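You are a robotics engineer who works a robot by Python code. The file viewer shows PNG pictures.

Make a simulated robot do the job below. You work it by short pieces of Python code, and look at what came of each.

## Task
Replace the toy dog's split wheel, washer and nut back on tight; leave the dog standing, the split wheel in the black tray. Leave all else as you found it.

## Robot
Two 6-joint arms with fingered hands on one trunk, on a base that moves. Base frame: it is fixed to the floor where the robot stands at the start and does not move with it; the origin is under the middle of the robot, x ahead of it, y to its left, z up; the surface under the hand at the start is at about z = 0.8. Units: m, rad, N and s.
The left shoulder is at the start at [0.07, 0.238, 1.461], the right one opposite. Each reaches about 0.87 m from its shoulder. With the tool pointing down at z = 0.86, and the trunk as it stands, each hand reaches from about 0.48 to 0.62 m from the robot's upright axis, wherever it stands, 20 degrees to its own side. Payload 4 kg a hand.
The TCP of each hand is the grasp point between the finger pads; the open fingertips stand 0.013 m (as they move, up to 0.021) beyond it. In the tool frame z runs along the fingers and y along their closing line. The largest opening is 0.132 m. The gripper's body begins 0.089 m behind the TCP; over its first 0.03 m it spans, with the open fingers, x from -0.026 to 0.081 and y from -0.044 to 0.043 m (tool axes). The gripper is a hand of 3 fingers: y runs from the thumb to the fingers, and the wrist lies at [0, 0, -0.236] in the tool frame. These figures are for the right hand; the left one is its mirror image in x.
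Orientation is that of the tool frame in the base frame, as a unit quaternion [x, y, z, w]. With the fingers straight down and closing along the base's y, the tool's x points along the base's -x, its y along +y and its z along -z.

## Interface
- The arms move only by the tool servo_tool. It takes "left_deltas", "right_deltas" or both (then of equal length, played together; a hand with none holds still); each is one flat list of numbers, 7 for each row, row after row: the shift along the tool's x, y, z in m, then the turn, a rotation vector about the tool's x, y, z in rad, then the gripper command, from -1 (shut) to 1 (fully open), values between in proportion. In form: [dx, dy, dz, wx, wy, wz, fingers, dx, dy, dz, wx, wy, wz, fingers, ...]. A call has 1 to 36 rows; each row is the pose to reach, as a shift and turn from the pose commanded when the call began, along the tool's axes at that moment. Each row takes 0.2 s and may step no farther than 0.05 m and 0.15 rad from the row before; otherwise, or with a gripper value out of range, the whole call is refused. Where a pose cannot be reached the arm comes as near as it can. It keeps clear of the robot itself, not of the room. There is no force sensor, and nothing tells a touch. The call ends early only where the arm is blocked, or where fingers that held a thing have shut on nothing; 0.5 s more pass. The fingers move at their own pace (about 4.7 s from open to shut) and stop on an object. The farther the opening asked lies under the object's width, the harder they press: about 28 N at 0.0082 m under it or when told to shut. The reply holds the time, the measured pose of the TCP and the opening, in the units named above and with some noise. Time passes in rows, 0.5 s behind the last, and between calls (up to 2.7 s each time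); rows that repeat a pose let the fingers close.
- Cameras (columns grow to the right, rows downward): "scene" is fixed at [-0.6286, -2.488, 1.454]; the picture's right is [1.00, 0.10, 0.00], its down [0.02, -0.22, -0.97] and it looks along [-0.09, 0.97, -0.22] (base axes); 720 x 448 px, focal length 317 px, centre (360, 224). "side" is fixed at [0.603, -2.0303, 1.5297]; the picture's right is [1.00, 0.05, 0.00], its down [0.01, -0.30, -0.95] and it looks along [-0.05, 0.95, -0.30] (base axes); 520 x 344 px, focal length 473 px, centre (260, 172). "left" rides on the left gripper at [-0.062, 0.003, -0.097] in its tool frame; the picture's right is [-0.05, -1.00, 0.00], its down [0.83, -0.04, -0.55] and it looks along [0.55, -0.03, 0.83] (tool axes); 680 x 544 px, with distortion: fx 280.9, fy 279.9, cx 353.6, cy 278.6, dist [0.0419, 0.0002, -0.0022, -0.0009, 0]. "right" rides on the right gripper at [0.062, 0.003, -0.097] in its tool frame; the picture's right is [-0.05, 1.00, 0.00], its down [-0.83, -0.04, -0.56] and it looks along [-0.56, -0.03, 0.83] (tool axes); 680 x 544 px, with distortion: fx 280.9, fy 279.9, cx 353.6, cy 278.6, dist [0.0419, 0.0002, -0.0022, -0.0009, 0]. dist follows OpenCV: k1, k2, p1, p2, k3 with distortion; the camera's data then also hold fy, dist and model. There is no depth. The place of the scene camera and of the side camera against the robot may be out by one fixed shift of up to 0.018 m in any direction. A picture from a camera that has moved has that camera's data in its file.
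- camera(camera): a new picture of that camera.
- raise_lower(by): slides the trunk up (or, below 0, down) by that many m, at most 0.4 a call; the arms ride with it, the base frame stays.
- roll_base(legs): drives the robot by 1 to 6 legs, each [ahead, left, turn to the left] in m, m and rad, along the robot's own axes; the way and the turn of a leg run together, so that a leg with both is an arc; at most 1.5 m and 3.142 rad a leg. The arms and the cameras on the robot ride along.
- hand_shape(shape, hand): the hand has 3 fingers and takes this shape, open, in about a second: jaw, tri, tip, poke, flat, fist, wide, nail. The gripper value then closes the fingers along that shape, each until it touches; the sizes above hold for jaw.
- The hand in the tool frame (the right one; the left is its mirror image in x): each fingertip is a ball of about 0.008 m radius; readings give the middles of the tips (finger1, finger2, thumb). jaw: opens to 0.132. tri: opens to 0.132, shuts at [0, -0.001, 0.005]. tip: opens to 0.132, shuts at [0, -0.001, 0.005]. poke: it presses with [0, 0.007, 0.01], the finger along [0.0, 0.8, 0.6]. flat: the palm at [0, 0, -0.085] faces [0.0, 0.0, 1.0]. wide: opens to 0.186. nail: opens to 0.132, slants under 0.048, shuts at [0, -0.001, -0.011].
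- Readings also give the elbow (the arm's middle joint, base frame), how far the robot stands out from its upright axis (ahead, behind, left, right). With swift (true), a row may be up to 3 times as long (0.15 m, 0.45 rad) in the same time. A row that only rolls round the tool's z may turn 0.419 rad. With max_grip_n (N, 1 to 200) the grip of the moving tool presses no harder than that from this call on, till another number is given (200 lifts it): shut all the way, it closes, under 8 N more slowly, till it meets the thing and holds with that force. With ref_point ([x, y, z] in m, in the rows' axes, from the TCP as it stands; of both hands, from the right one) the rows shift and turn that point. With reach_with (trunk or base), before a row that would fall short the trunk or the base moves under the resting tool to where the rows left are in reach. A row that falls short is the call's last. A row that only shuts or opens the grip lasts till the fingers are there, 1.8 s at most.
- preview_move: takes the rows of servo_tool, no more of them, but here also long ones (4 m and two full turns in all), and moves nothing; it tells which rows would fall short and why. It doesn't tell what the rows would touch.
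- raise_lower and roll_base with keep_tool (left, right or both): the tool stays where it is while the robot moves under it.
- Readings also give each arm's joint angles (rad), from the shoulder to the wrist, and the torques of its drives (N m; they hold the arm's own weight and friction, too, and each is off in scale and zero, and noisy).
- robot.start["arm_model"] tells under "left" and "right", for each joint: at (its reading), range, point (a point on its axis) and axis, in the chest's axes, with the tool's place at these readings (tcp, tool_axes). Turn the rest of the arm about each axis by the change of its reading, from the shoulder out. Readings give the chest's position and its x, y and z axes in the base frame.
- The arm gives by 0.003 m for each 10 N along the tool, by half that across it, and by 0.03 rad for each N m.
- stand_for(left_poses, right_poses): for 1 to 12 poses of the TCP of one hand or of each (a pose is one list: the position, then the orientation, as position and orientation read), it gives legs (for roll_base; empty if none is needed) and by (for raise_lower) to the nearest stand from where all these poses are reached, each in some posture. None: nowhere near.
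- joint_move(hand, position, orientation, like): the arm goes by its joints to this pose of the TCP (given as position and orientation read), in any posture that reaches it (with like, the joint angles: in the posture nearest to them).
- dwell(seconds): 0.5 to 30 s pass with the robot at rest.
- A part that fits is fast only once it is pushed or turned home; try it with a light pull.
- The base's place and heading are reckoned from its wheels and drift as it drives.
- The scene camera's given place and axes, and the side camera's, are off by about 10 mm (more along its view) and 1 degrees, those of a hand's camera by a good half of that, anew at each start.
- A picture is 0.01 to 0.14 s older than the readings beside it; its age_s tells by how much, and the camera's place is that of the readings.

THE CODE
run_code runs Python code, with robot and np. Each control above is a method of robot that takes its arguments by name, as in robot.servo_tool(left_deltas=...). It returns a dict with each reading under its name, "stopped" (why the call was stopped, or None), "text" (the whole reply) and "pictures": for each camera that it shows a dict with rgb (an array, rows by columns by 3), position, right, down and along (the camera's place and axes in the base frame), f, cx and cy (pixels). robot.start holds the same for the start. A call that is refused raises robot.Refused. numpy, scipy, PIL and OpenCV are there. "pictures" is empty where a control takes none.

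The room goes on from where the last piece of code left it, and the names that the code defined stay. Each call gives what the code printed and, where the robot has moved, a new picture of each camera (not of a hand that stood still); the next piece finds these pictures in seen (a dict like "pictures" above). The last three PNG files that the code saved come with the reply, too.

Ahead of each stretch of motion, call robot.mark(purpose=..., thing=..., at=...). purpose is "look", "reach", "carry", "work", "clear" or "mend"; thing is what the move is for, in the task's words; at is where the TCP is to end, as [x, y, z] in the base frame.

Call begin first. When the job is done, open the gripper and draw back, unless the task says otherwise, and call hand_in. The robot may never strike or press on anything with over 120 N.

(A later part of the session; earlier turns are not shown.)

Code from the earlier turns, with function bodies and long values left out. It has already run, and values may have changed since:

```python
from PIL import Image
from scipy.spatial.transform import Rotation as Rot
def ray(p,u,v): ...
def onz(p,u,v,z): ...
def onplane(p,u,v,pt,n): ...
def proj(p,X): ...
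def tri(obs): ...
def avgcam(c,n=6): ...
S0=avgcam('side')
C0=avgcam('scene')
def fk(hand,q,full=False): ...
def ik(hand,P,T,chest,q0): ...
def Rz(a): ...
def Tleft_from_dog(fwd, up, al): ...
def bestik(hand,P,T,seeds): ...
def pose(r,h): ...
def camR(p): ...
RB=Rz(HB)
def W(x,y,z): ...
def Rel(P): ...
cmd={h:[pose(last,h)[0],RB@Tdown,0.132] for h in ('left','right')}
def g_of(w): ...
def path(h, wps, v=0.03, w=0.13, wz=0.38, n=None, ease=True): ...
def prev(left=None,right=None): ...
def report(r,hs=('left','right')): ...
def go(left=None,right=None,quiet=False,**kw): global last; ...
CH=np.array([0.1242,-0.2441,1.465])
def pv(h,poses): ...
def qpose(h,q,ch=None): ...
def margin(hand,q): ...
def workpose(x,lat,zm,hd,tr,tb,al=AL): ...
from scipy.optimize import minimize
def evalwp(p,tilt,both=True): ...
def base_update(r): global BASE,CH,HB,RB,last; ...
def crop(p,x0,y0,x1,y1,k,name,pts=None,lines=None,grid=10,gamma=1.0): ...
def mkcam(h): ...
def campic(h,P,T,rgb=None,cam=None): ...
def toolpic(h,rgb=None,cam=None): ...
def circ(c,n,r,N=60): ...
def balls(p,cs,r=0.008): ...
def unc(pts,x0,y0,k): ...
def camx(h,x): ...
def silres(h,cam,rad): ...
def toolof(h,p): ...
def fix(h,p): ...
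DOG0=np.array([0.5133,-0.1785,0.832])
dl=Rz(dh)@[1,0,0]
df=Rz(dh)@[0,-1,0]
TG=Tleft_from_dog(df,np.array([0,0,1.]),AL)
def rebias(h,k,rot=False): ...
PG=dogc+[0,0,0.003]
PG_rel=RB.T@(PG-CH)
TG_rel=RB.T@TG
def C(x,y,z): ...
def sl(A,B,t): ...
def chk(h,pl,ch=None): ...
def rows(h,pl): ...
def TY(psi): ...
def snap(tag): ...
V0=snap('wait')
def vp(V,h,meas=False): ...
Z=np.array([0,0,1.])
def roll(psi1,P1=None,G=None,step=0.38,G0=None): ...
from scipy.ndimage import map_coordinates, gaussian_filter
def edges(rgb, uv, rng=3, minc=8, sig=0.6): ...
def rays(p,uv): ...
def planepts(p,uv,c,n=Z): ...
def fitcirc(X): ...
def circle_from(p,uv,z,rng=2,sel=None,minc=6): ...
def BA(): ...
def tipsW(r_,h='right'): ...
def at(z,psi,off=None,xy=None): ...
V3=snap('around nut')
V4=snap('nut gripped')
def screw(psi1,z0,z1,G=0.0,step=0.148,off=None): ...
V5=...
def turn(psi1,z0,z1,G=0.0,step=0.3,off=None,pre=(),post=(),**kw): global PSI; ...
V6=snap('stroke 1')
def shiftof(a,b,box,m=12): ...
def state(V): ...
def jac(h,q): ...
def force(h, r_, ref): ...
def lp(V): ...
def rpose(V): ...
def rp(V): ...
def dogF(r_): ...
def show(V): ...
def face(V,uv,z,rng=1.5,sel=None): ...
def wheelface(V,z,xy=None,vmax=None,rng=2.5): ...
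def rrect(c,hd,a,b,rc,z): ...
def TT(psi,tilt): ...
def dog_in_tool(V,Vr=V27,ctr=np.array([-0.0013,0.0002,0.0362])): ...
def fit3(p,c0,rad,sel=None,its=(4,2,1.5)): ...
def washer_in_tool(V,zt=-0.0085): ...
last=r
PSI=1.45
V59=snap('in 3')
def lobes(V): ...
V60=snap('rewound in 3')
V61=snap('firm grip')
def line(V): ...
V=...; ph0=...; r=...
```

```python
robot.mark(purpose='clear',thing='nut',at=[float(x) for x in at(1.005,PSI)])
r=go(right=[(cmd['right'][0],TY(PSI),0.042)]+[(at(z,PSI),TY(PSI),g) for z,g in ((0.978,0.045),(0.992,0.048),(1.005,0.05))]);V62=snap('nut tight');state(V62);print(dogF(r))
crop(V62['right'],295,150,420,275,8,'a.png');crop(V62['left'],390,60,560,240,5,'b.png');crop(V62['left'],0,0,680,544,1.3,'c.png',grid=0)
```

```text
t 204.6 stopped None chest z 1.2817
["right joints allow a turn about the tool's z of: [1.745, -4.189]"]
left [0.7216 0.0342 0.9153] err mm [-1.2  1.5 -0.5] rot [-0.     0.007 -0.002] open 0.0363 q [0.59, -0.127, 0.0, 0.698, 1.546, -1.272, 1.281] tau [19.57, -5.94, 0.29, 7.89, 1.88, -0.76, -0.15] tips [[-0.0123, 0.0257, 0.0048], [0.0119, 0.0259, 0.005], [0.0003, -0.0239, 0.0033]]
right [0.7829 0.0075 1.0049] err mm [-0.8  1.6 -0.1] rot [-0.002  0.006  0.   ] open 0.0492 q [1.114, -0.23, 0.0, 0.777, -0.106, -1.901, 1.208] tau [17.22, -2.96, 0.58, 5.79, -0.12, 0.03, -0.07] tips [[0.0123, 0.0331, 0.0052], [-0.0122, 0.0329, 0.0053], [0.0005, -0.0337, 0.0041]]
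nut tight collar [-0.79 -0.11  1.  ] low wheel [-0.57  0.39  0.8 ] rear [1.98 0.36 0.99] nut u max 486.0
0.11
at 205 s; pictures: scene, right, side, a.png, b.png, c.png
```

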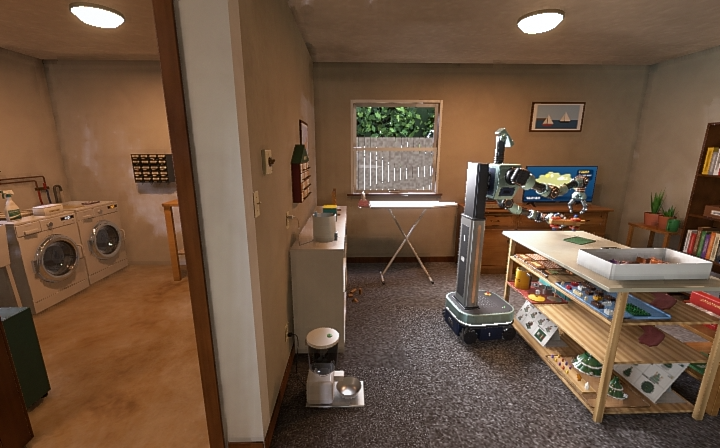

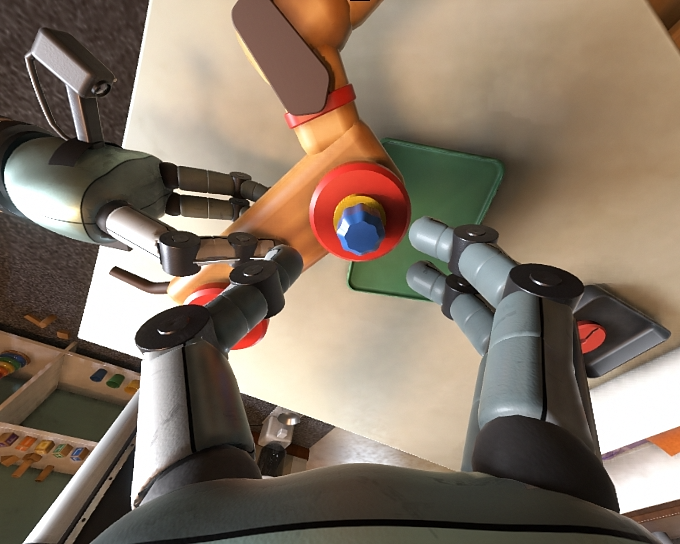

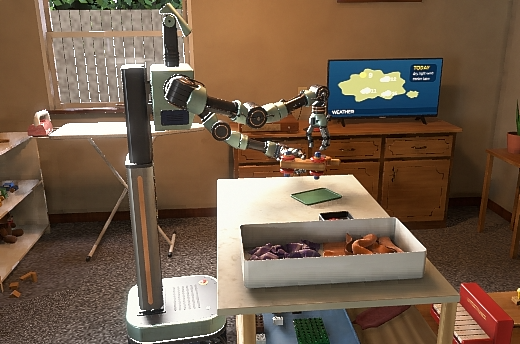

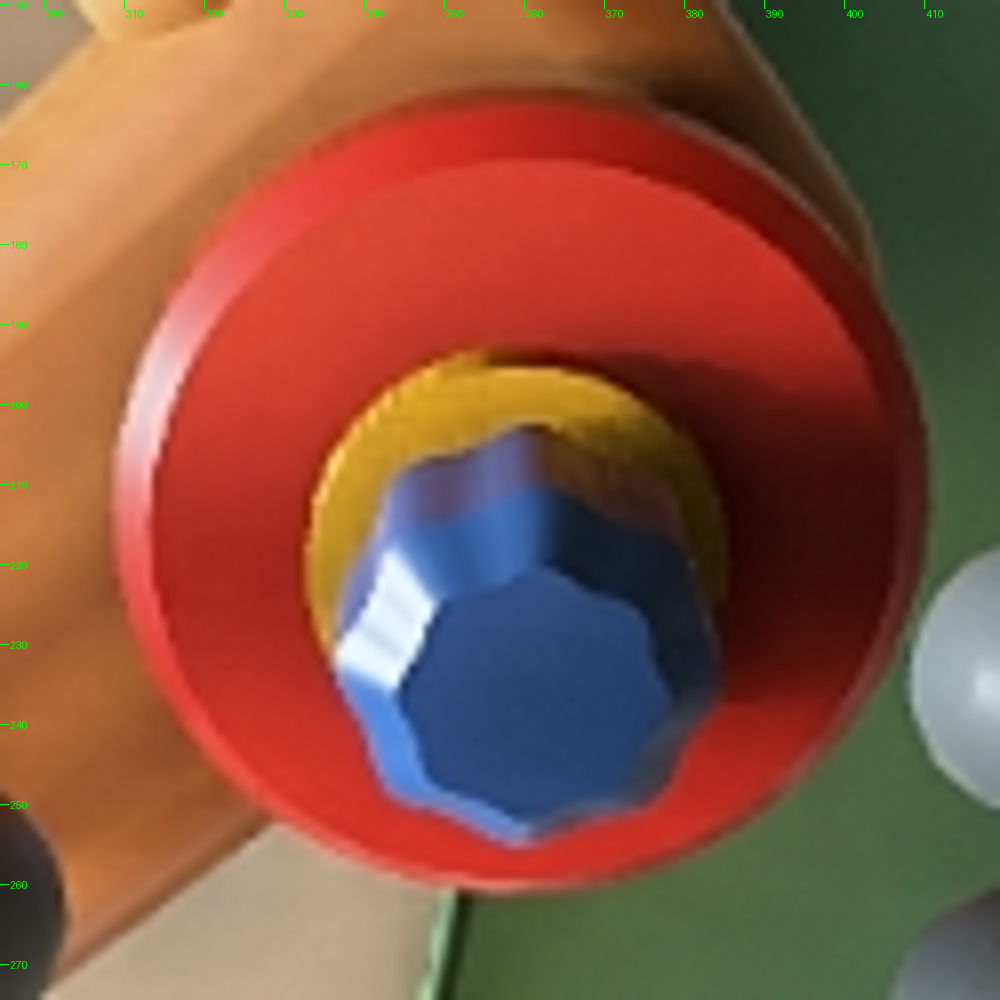

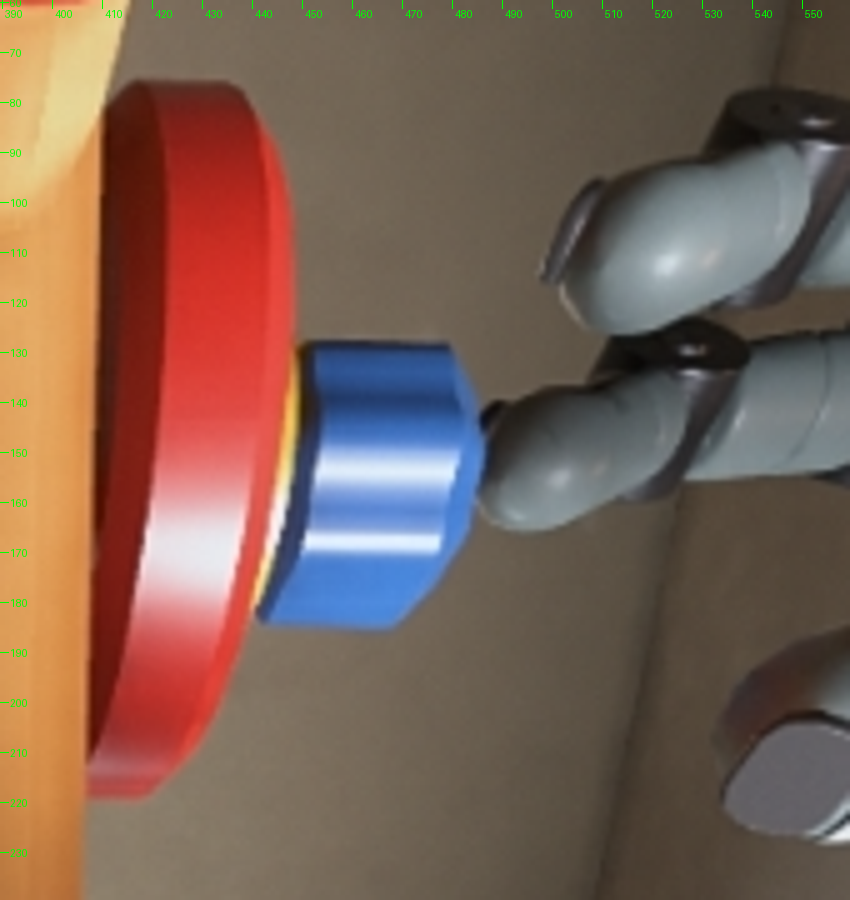

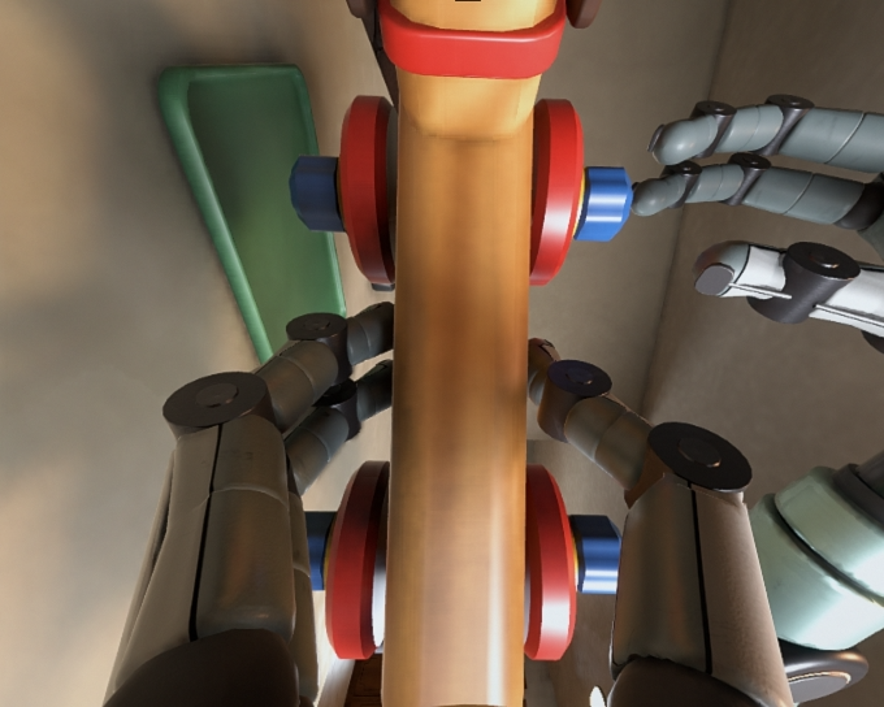

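```python
robot.mark(purpose='carry',thing='toy dog',at=[float(x) for x in PG])
r=robot.raise_lower(by=0.183);base_update(r)
PGn=CH+RB@PG_rel;TGn=RB@TG_rel;PWn,TWn=cmd['left'][:2]
pll=path('left',[(PWn+RB@[-0.004,0.008,-0.004],TWn,0,0.005),(PGn+0.35*(PWn-PGn)+[0.0,0.035,0.03],sl(TGn,TWn,0.3),0),(PGn+[0,0.003,0.035],TGn,0)],w=0.11)
plr=path('right',[(C(0.675,-0.25,-0.278),TY(-2.2),0.075),(C(0.56,-0.42,-0.365),TY(-1.5),0.132)],n=len(pll))
print(len(pll));chk('left',pll);chk('right',plr);prev(pll,plr)
# least gap between the dog's nose, head, nut and the right fingertips on the way
pts=np.array([TG.T@(DOG0+a*df+b*Z-c*dl-PG) for a,b,c in ((0.165,0.085,0),(0.11,0.115,0),(0.0675,0,0.062),(-0.0675,0,0.062))])
print([round(float(np.linalg.norm(a[0]+pts@a[1].T-b[0],axis=1).min()),3) for a,b in zip(pll,plr)])
```

```text
base [0.1013, -0.0459, 0.243] [ 0.1108 -0.0475  1.4646]
t 207.4 stopped None chest z 1.4656
left [0.7224 0.0342 1.0977] err mm [-0.8 -0.3 -0.7] rot [-0.     0.007 -0.002] open 0.0363 q [0.586, -0.127, 0.0, 0.7, 1.546, -1.272, 1.279] tau [18.7, -6.41, 0.25, 8.1, 1.8, -0.69, -0.13] tips [[-0.0123, 0.0257, 0.0048], [0.0119, 0.0259, 0.005], [0.0003, -0.0239, 0.0033]]
right [0.7836 0.0063 1.1873] err mm [-0.6 -1.3 -0.3] rot [-0.002  0.006  0.   ] open 0.0492 q [1.11, -0.23, 0.0, 0.782, -0.108, -1.901, 1.208] tau [17.13, -2.35, 0.34, 6.22, -0.03, -0.09, -0.12] tips [[0.0123, 0.0331, 0.0052], [-0.0122, 0.0329, 0.0053], [0.0005, -0.0337, 0.0041]]
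20
left [(0.116, 1), (0.121, 1), (0.148, 1), (0.175, 1), (0.199, 1), (0.199, 3), (0.203, 3), (0.226, 3), (0.257, 1), (0.26, 1), (0.259, 1), (0.254, 1), (0.244, 1), (0.228, 1), (0.205, 1), (0.179, 1), (0.163, 1), (0.149, 1), (0.134, 1), (0.117, 1)] [ 0.0496 -0.0526  0.      1.4159  0.5516 -1.5581 -0.162 ]
right [(0.098, 5), (0.101, 5), (0.102, 5), (0.101, 5), (0.098, 5), (0.09, 5), (0.079, 5), (0.064, 5), (0.05, 5), (0.037, 5), (0.027, 5), (0.018, 5), (0.012, 5), (0.008, 5), (0.006, 5), (0.006, 5), (0.009, 5), (0.016, 5), (0.026, 5), (0.041, 5)] [ 0.6048  0.4532  0.      1.3383  0.4012 -1.966  -0.1799]
every row is in reach
left fingertips at the last pose, as now bent (base frame): [[0.515, 0.123, 0.889], [0.513, 0.143, 0.876], [0.464, 0.129, 0.884]]
right fingertips at the last pose, as now bent (base frame): [[0.782, -0.301, 1.095], [0.789, -0.324, 1.095], [0.722, -0.333, 1.096]]
[0.036, 0.056, 0.077, 0.103, 0.131, 0.161, 0.189, 0.201, 0.215, 0.231, 0.247, 0.264, 0.28, 0.297, 0.312, 0.329, 0.348, 0.368, 0.389, 0.412]
at 207 s; pictures: scene, right, left, side
```

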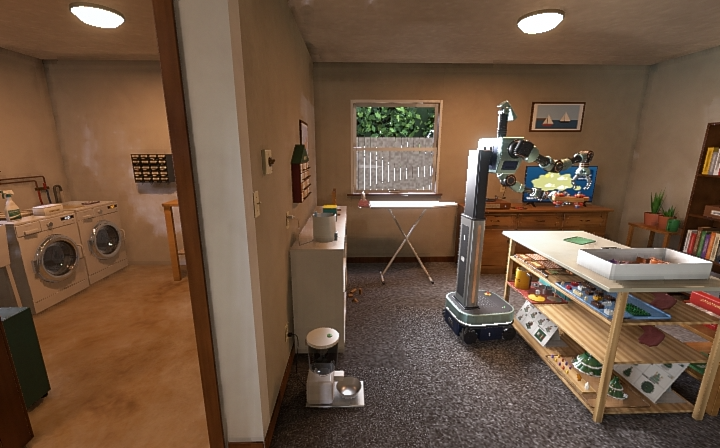

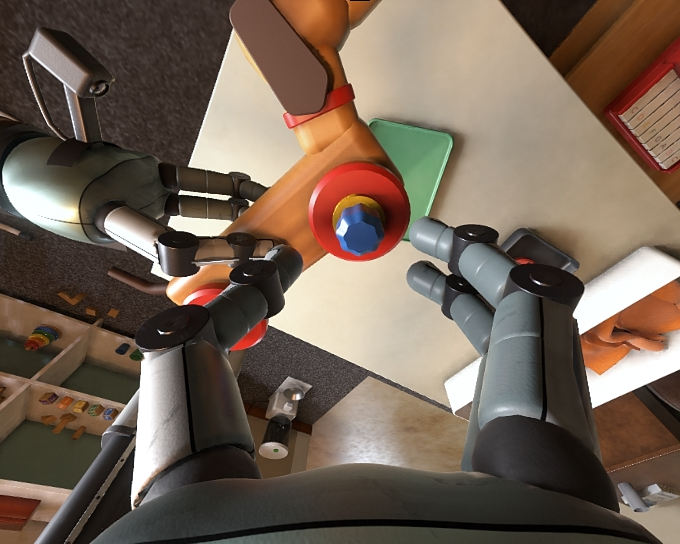

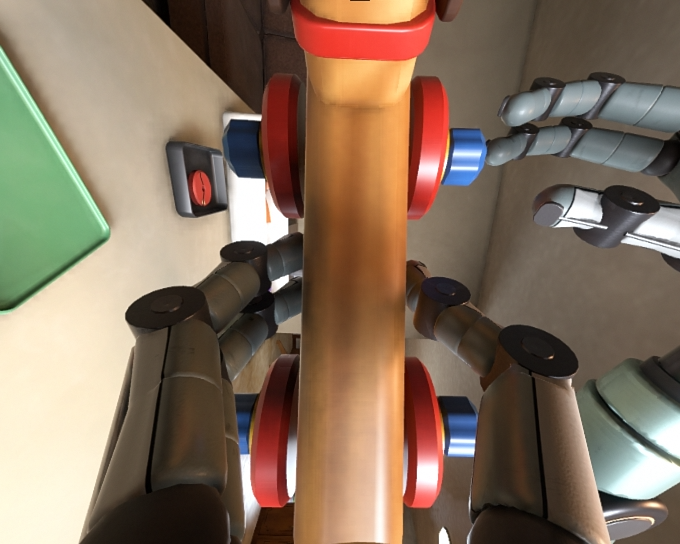

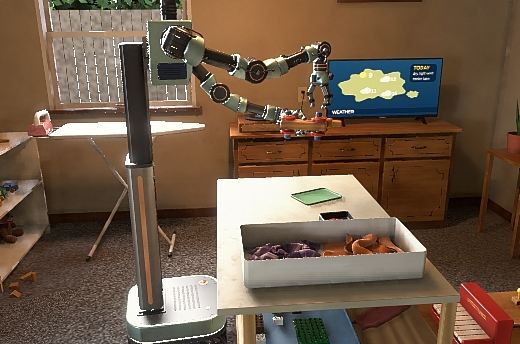

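```python
plr=path('right',[(C(0.677,-0.25,-0.274),TY(-2.2),0.075),(C(0.56,-0.42,-0.39),TY(-1.5),0.132)],n=len(pll));chk('right',plr)
r=go(pll,plr);V63=snap('upright');state(V63)
assert r['stopped'] is None and 0.033<r['left_opening']<0.04
r=robot.roll_base(legs=[[-0.050,-0.308,0]]);base_update(r)
```

```text
right [(0.096, 5), (0.099, 5), (0.1, 5), (0.1, 5), (0.097, 5), (0.09, 5), (0.078, 5), (0.062, 5), (0.048, 5), (0.037, 5), (0.029, 5), (0.024, 5), (0.022, 5), (0.023, 5), (0.027, 5), (0.035, 5), (0.045, 5), (0.06, 5), (0.079, 5), (0.102, 5)] [ 0.5788  0.4408  0.      1.3015  0.3881 -1.905  -0.1909]
t 212.6 stopped None chest z 1.4642
["left joints allow a turn about the tool's z of: [2.793, -3.142]", "right joints allow a turn about the tool's z of: [3.142, -2.793]"]
left [0.4868 0.1327 0.8866] err mm [-2.  -0.3  1.3] rot [0.001 0.008 0.002] open 0.0357 q [0.061, -0.045, 0.0, 1.395, 0.559, -1.552, -0.164] tau [11.06, -3.24, 0.3, 7.34, 1.29, -0.34, -0.03] tips [[-0.0123, 0.0257, 0.0048], [0.012, 0.0249, 0.0036], [0.0004, -0.0244, 0.0036]]
right [ 0.7533 -0.3244  1.0755] err mm [-1.6 -2.9  0.9] rot [0.004 0.005 0.004] open 0.1322 q [0.588, 0.435, 0.0, 1.283, 0.38, -1.897, -0.202] tau [12.83, 4.54, 0.43, 5.18, -0.17, 0.04, -0.07] tips [[0.0116, 0.074, 0.0054], [-0.0126, 0.0736, 0.0057], [-0.0003, -0.0742, 0.004]]
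upright collar [5.3  3.22 0.83] low wheel [3.77 7.62 0.79] rear [3.17 9.5  0.73] nut u max 480.0
base [0.1262, -0.3526, 0.23] [ 0.1329 -0.3567  1.4657]
t 233.9 stopped None chest z 1.4658
left [ 0.5113 -0.1788  0.8873] err mm [-1.4  1.   1. ] rot [0.002 0.007 0.004] open 0.0348 q [0.061, -0.045, 0.0, 1.396, 0.559, -1.552, -0.164] tau [10.67, -3.98, 0.29, 7.32, 1.14, -0.31, -0.03] tips [[-0.0123, 0.0257, 0.0048], [0.0124, 0.0257, 0.0047], [0.0004, -0.0244, 0.0036]]
right [ 0.7757 -0.6368  1.0746] err mm [ 1.2 -0.  -1.1] rot [0.004 0.005 0.005] open 0.1322 q [0.588, 0.435, 0.0, 1.283, 0.38, -1.897, -0.202] tau [13.13, 4.89, 0.07, 5.2, 0.03, 0.03, -0.08] tips [[0.0116, 0.074, 0.0054], [-0.0126, 0.0736, 0.0057], [-0.0003, -0.0742, 0.004]]
at 234 s; pictures: scene, right, left, side
```

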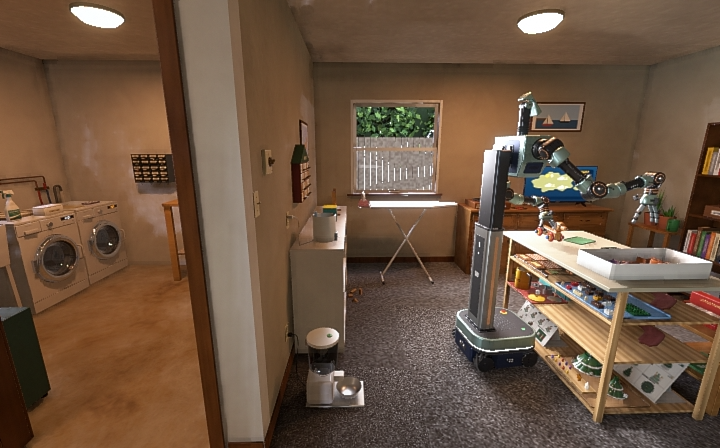

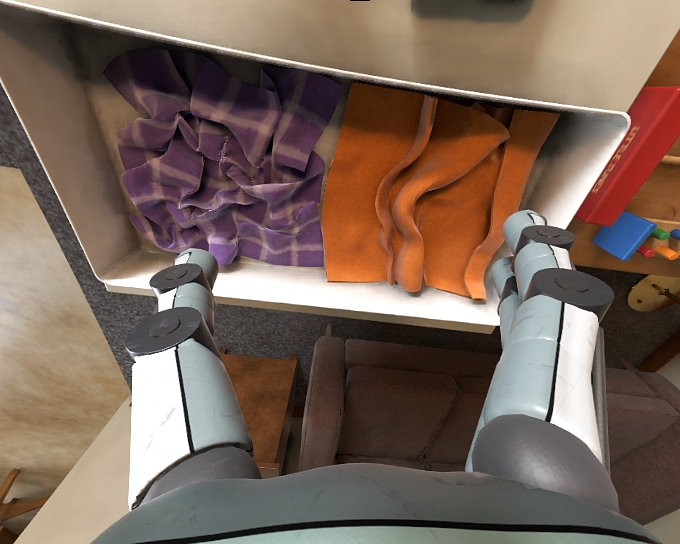

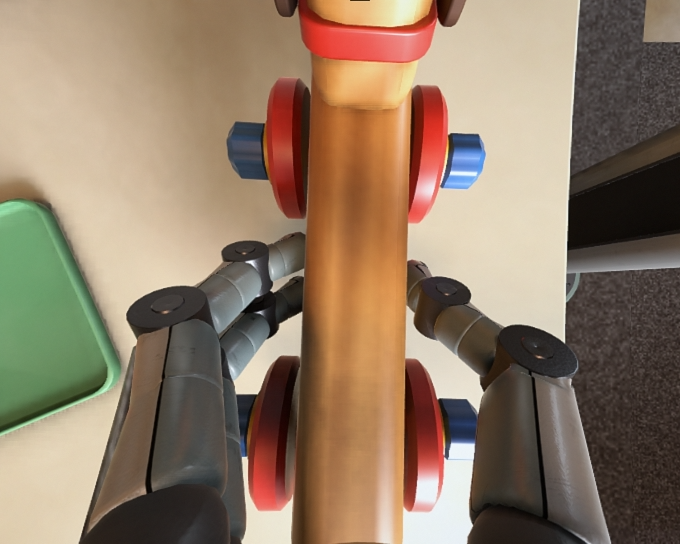

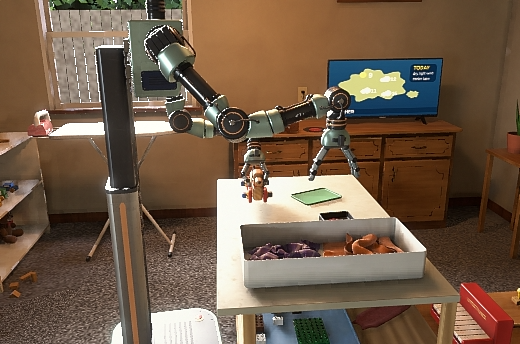

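```python
TF=Rot.from_rotvec(-np.radians(2.0)*dl).as_matrix()@TG
print('nose rises by',(TF@TG.T@df)[2])
PF=np.array([0.5135,-0.1795,0.851])
pl=path('left',[(PF+0.012*Z,TF,0,0.008),(PF+0.002*Z,TF,0,0.0035),(PF,TF,0,0.002)]);chk('left',pl)
ref=last;r=go(left=pl);F=force('left',r,ref);print(F)
for k in range(3):
    if r['left_joint torques'][4]<0.66: break
    r=go(left=[(cmd['left'][0]-0.001*Z,TF,0)],quiet=True);print(r['left_position'],r['left_joint torques'],force('left',r,ref))
crop(robot.camera(camera='side')['pictures']['side'],230,165,300,225,14,'a.png',grid=0)
```

```text
nose rises by 0.03489949670250079
left [(0.125, 1), (0.131, 1), (0.138, 1), (0.138, 1), (0.138, 1), (0.139, 1), (0.139, 1)] [ 0.087  -0.0312  0.      1.2416  0.6136 -1.4474 -0.2356]
t 235.6 stopped None chest z 1.4646
["left joints allow a turn about the tool's z of: [2.618, -3.142]"]
left [ 0.5133 -0.1765  0.851 ] err mm [-0.2  3.   0. ] rot [-0.     0.008  0.005] open 0.0348 q [0.098, -0.026, 0.0, 1.223, 0.618, -1.442, -0.236] tau [11.02, -3.22, 0.18, 6.81, 1.17, -0.39, -0.05] tips [[-0.0123, 0.0257, 0.0048], [0.0124, 0.0257, 0.0047], [0.0004, -0.0244, 0.0036]]
right [ 0.7751 -0.6345  1.0761] err mm [0.6 2.3 0.4] rot [0.001 0.004 0.008] open 0.1322 q [0.59, 0.435, 0.0, 1.283, 0.38, -1.895, -0.202] tau [12.75, 4.67, 0.27, 5.57, -0.11, 0.03, -0.06] tips [[0.0116, 0.074, 0.0054], [-0.0126, 0.0736, 0.0057], [-0.0003, -0.0742, 0.004]]
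[ 0.5262 -0.4946 -0.3711]
[0.5134, -0.1764, 0.8508] [10.87, -2.76, 0.24, 6.71, 1.2, -0.31, -0.08] [ 0.4249 -0.7507 -0.3102]
[0.5143, -0.1767, 0.8506] [9.35, -3.29, 0.28, 6.7, 0.88, -0.23, -0.02] [ 0.2123 -0.1453  2.0719]
[0.5142, -0.1764, 0.8501] [9.08, -1.94, 0.2, 5.5, 0.43, 0.05, 0.02] [-0.2189 -0.9571  5.3032]
at 237 s; pictures: scene, left, side, a.png
```

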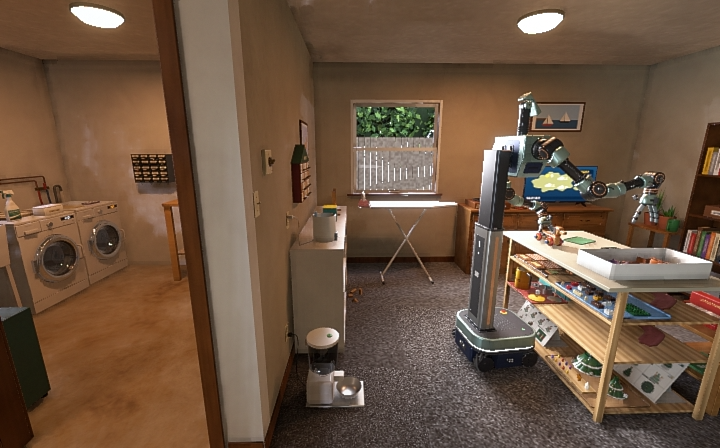

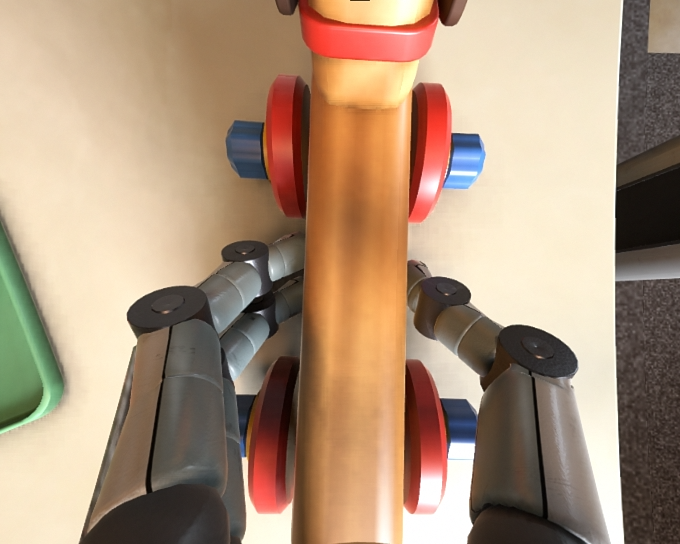

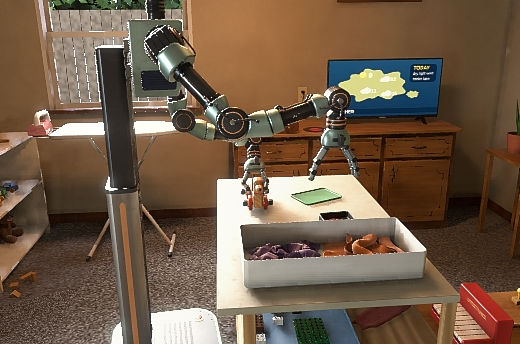

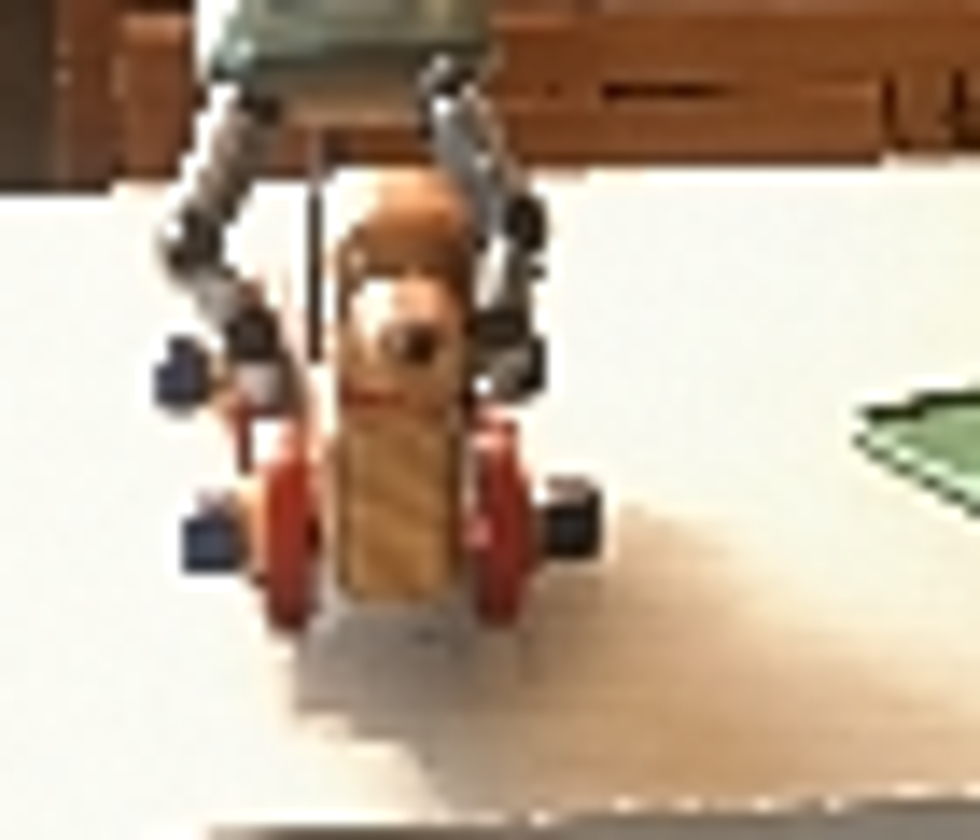

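```python
P0_=cmd['left'][0].copy();PE=PF-0.17*TG[:,2]+[0,0,0.035]
robot.mark(purpose='clear',thing='toy dog',at=[float(x) for x in PE])
r=go(left=[(P0_,TF,0.066)],quiet=True);print(r['left_opening'])
pl=path('left',[(PF-0.055*TG[:,2]+0.003*Z,TG,0.072,0.014),(PF-0.125*TG[:,2]+0.012*Z,TG,0.11,0.025),(PE,TG,0.132,0.02)])
chk('left',pl);r=go(left=pl);V64=snap('done')
S9=robot.camera(camera='side')['pictures']['side'];C9=robot.camera(camera='scene')['pictures']['scene']
crop(V64['left'],240,0,460,340,3,'a.png',grid=0)
Image.fromarray(np.vstack([S0['rgb'][165:300,205:470],S9['rgb'][165:300,205:470]])).resize((1060,1080),Image.BICUBIC).save('b.png')
Image.fromarray(np.hstack([C0['rgb'][215:430,495:720],C9['rgb'][215:430,495:720]])).resize((1350,645),Image.BICUBIC).save('c.png')
```

```text
0.0646
left [(0.146, 1), (0.156, 1), (0.171, 1), (0.189, 1), (0.214, 1), (0.254, 1), (0.287, 5), (0.247, 5), (0.214, 5), (0.185, 5), (0.159, 5)] [ 0.0914  0.2697  0.      1.778   0.917  -1.8481  0.117 ]
t 240.8 stopped None chest z 1.465
["left joints allow a turn about the tool's z of: [2.967, -2.793]"]
left [ 0.5014 -0.08    1.0269] err mm [-1.7  2.5  1.6] rot [-0.001  0.008  0.   ] open 0.1314 q [0.099, 0.269, 0.0, 1.763, 0.915, -1.847, 0.11] tau [9.78, 1.8, 0.25, 5.71, 0.55, -0.08, -0.08] tips [[-0.0115, 0.0738, 0.0045], [0.0116, 0.0741, 0.0049], [-0.0001, -0.0746, 0.0043]]
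right [ 0.7749 -0.6341  1.0763] err mm [0.4 2.7 0.6] rot [0.001 0.004 0.008] open 0.1322 q [0.59, 0.433, 0.0, 1.281, 0.379, -1.895, -0.202] tau [12.31, 5.12, 0.33, 5.97, -0.05, -0.06, -0.08] tips [[0.0116, 0.074, 0.0054], [-0.0126, 0.0736, 0.0057], [-0.0003, -0.0742, 0.004]]
at 241 s; pictures: scene, left, side, a.png, b.png, c.png
```

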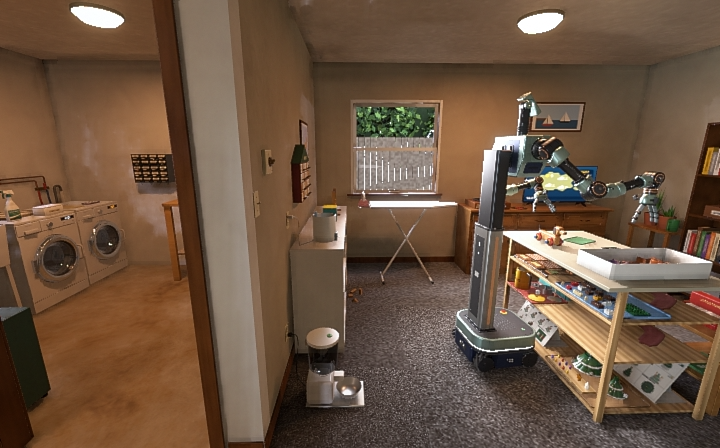

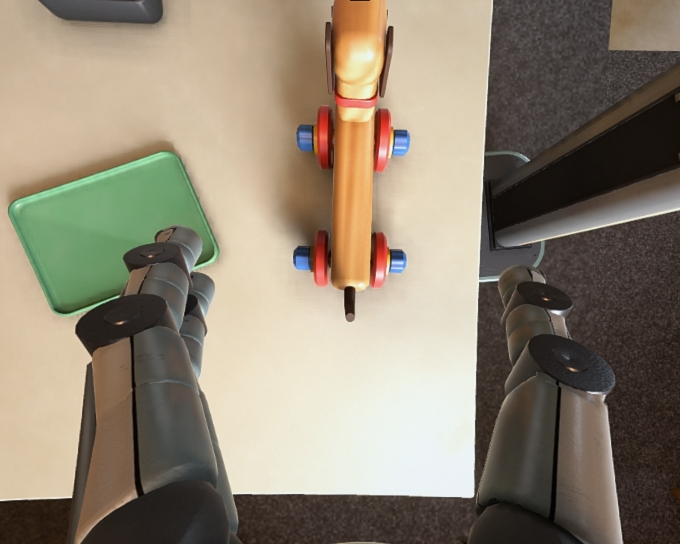

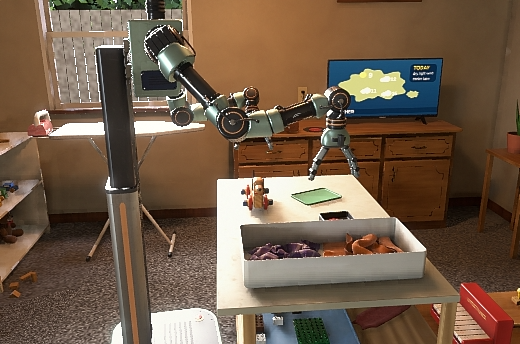

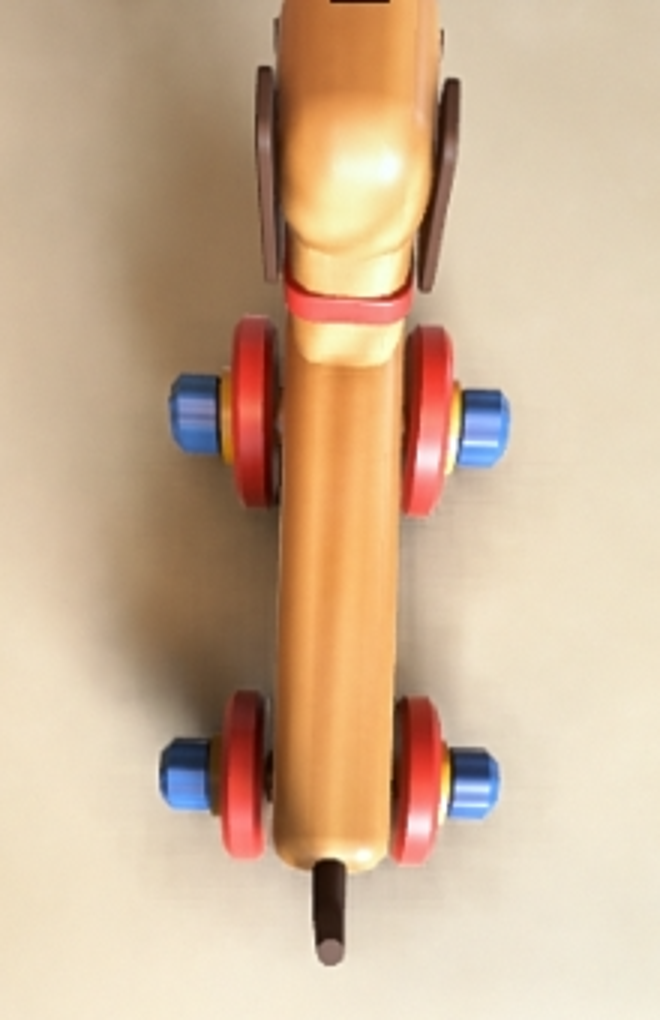

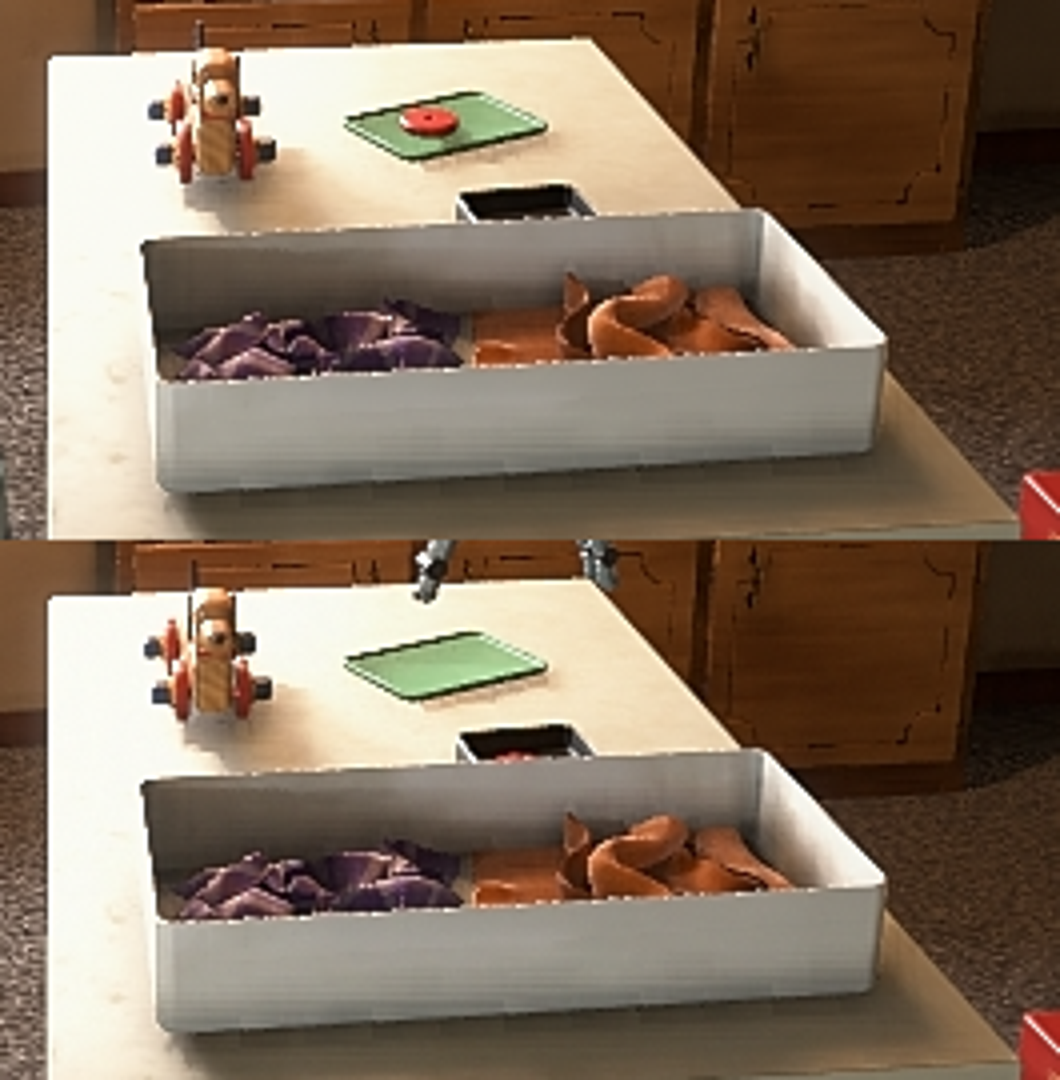

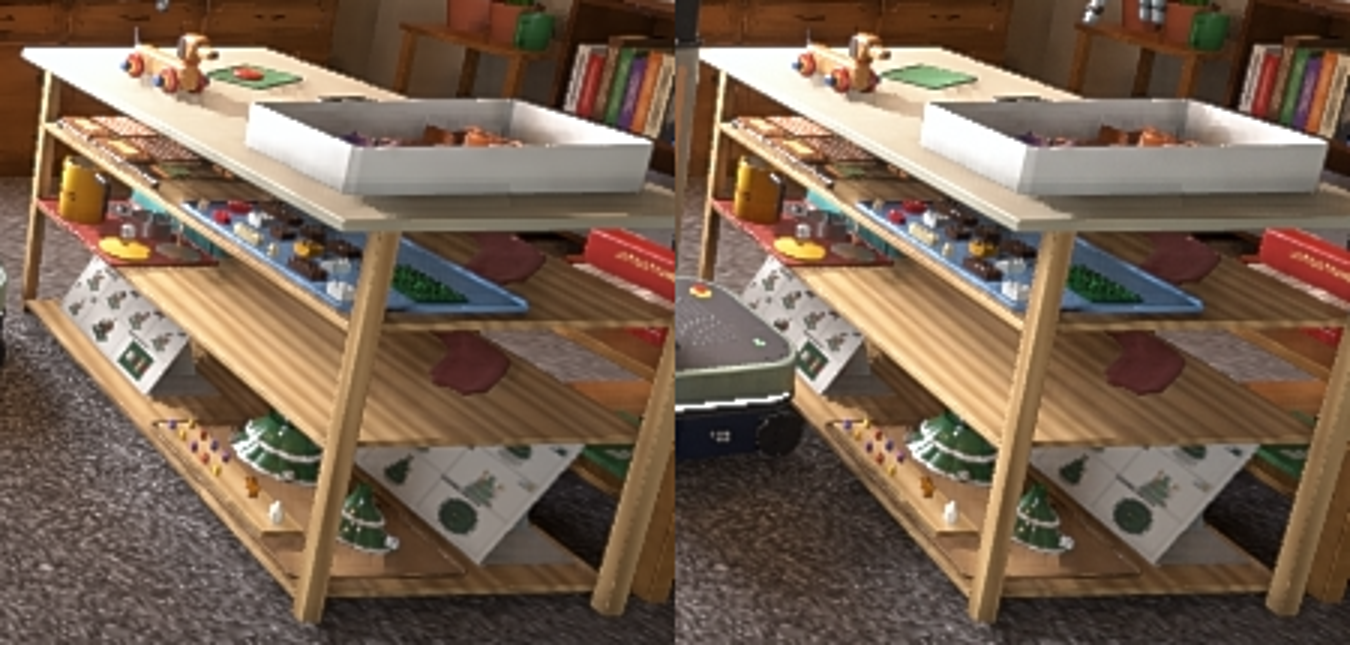

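Request:
hand_in()

```text
Handed in.
```

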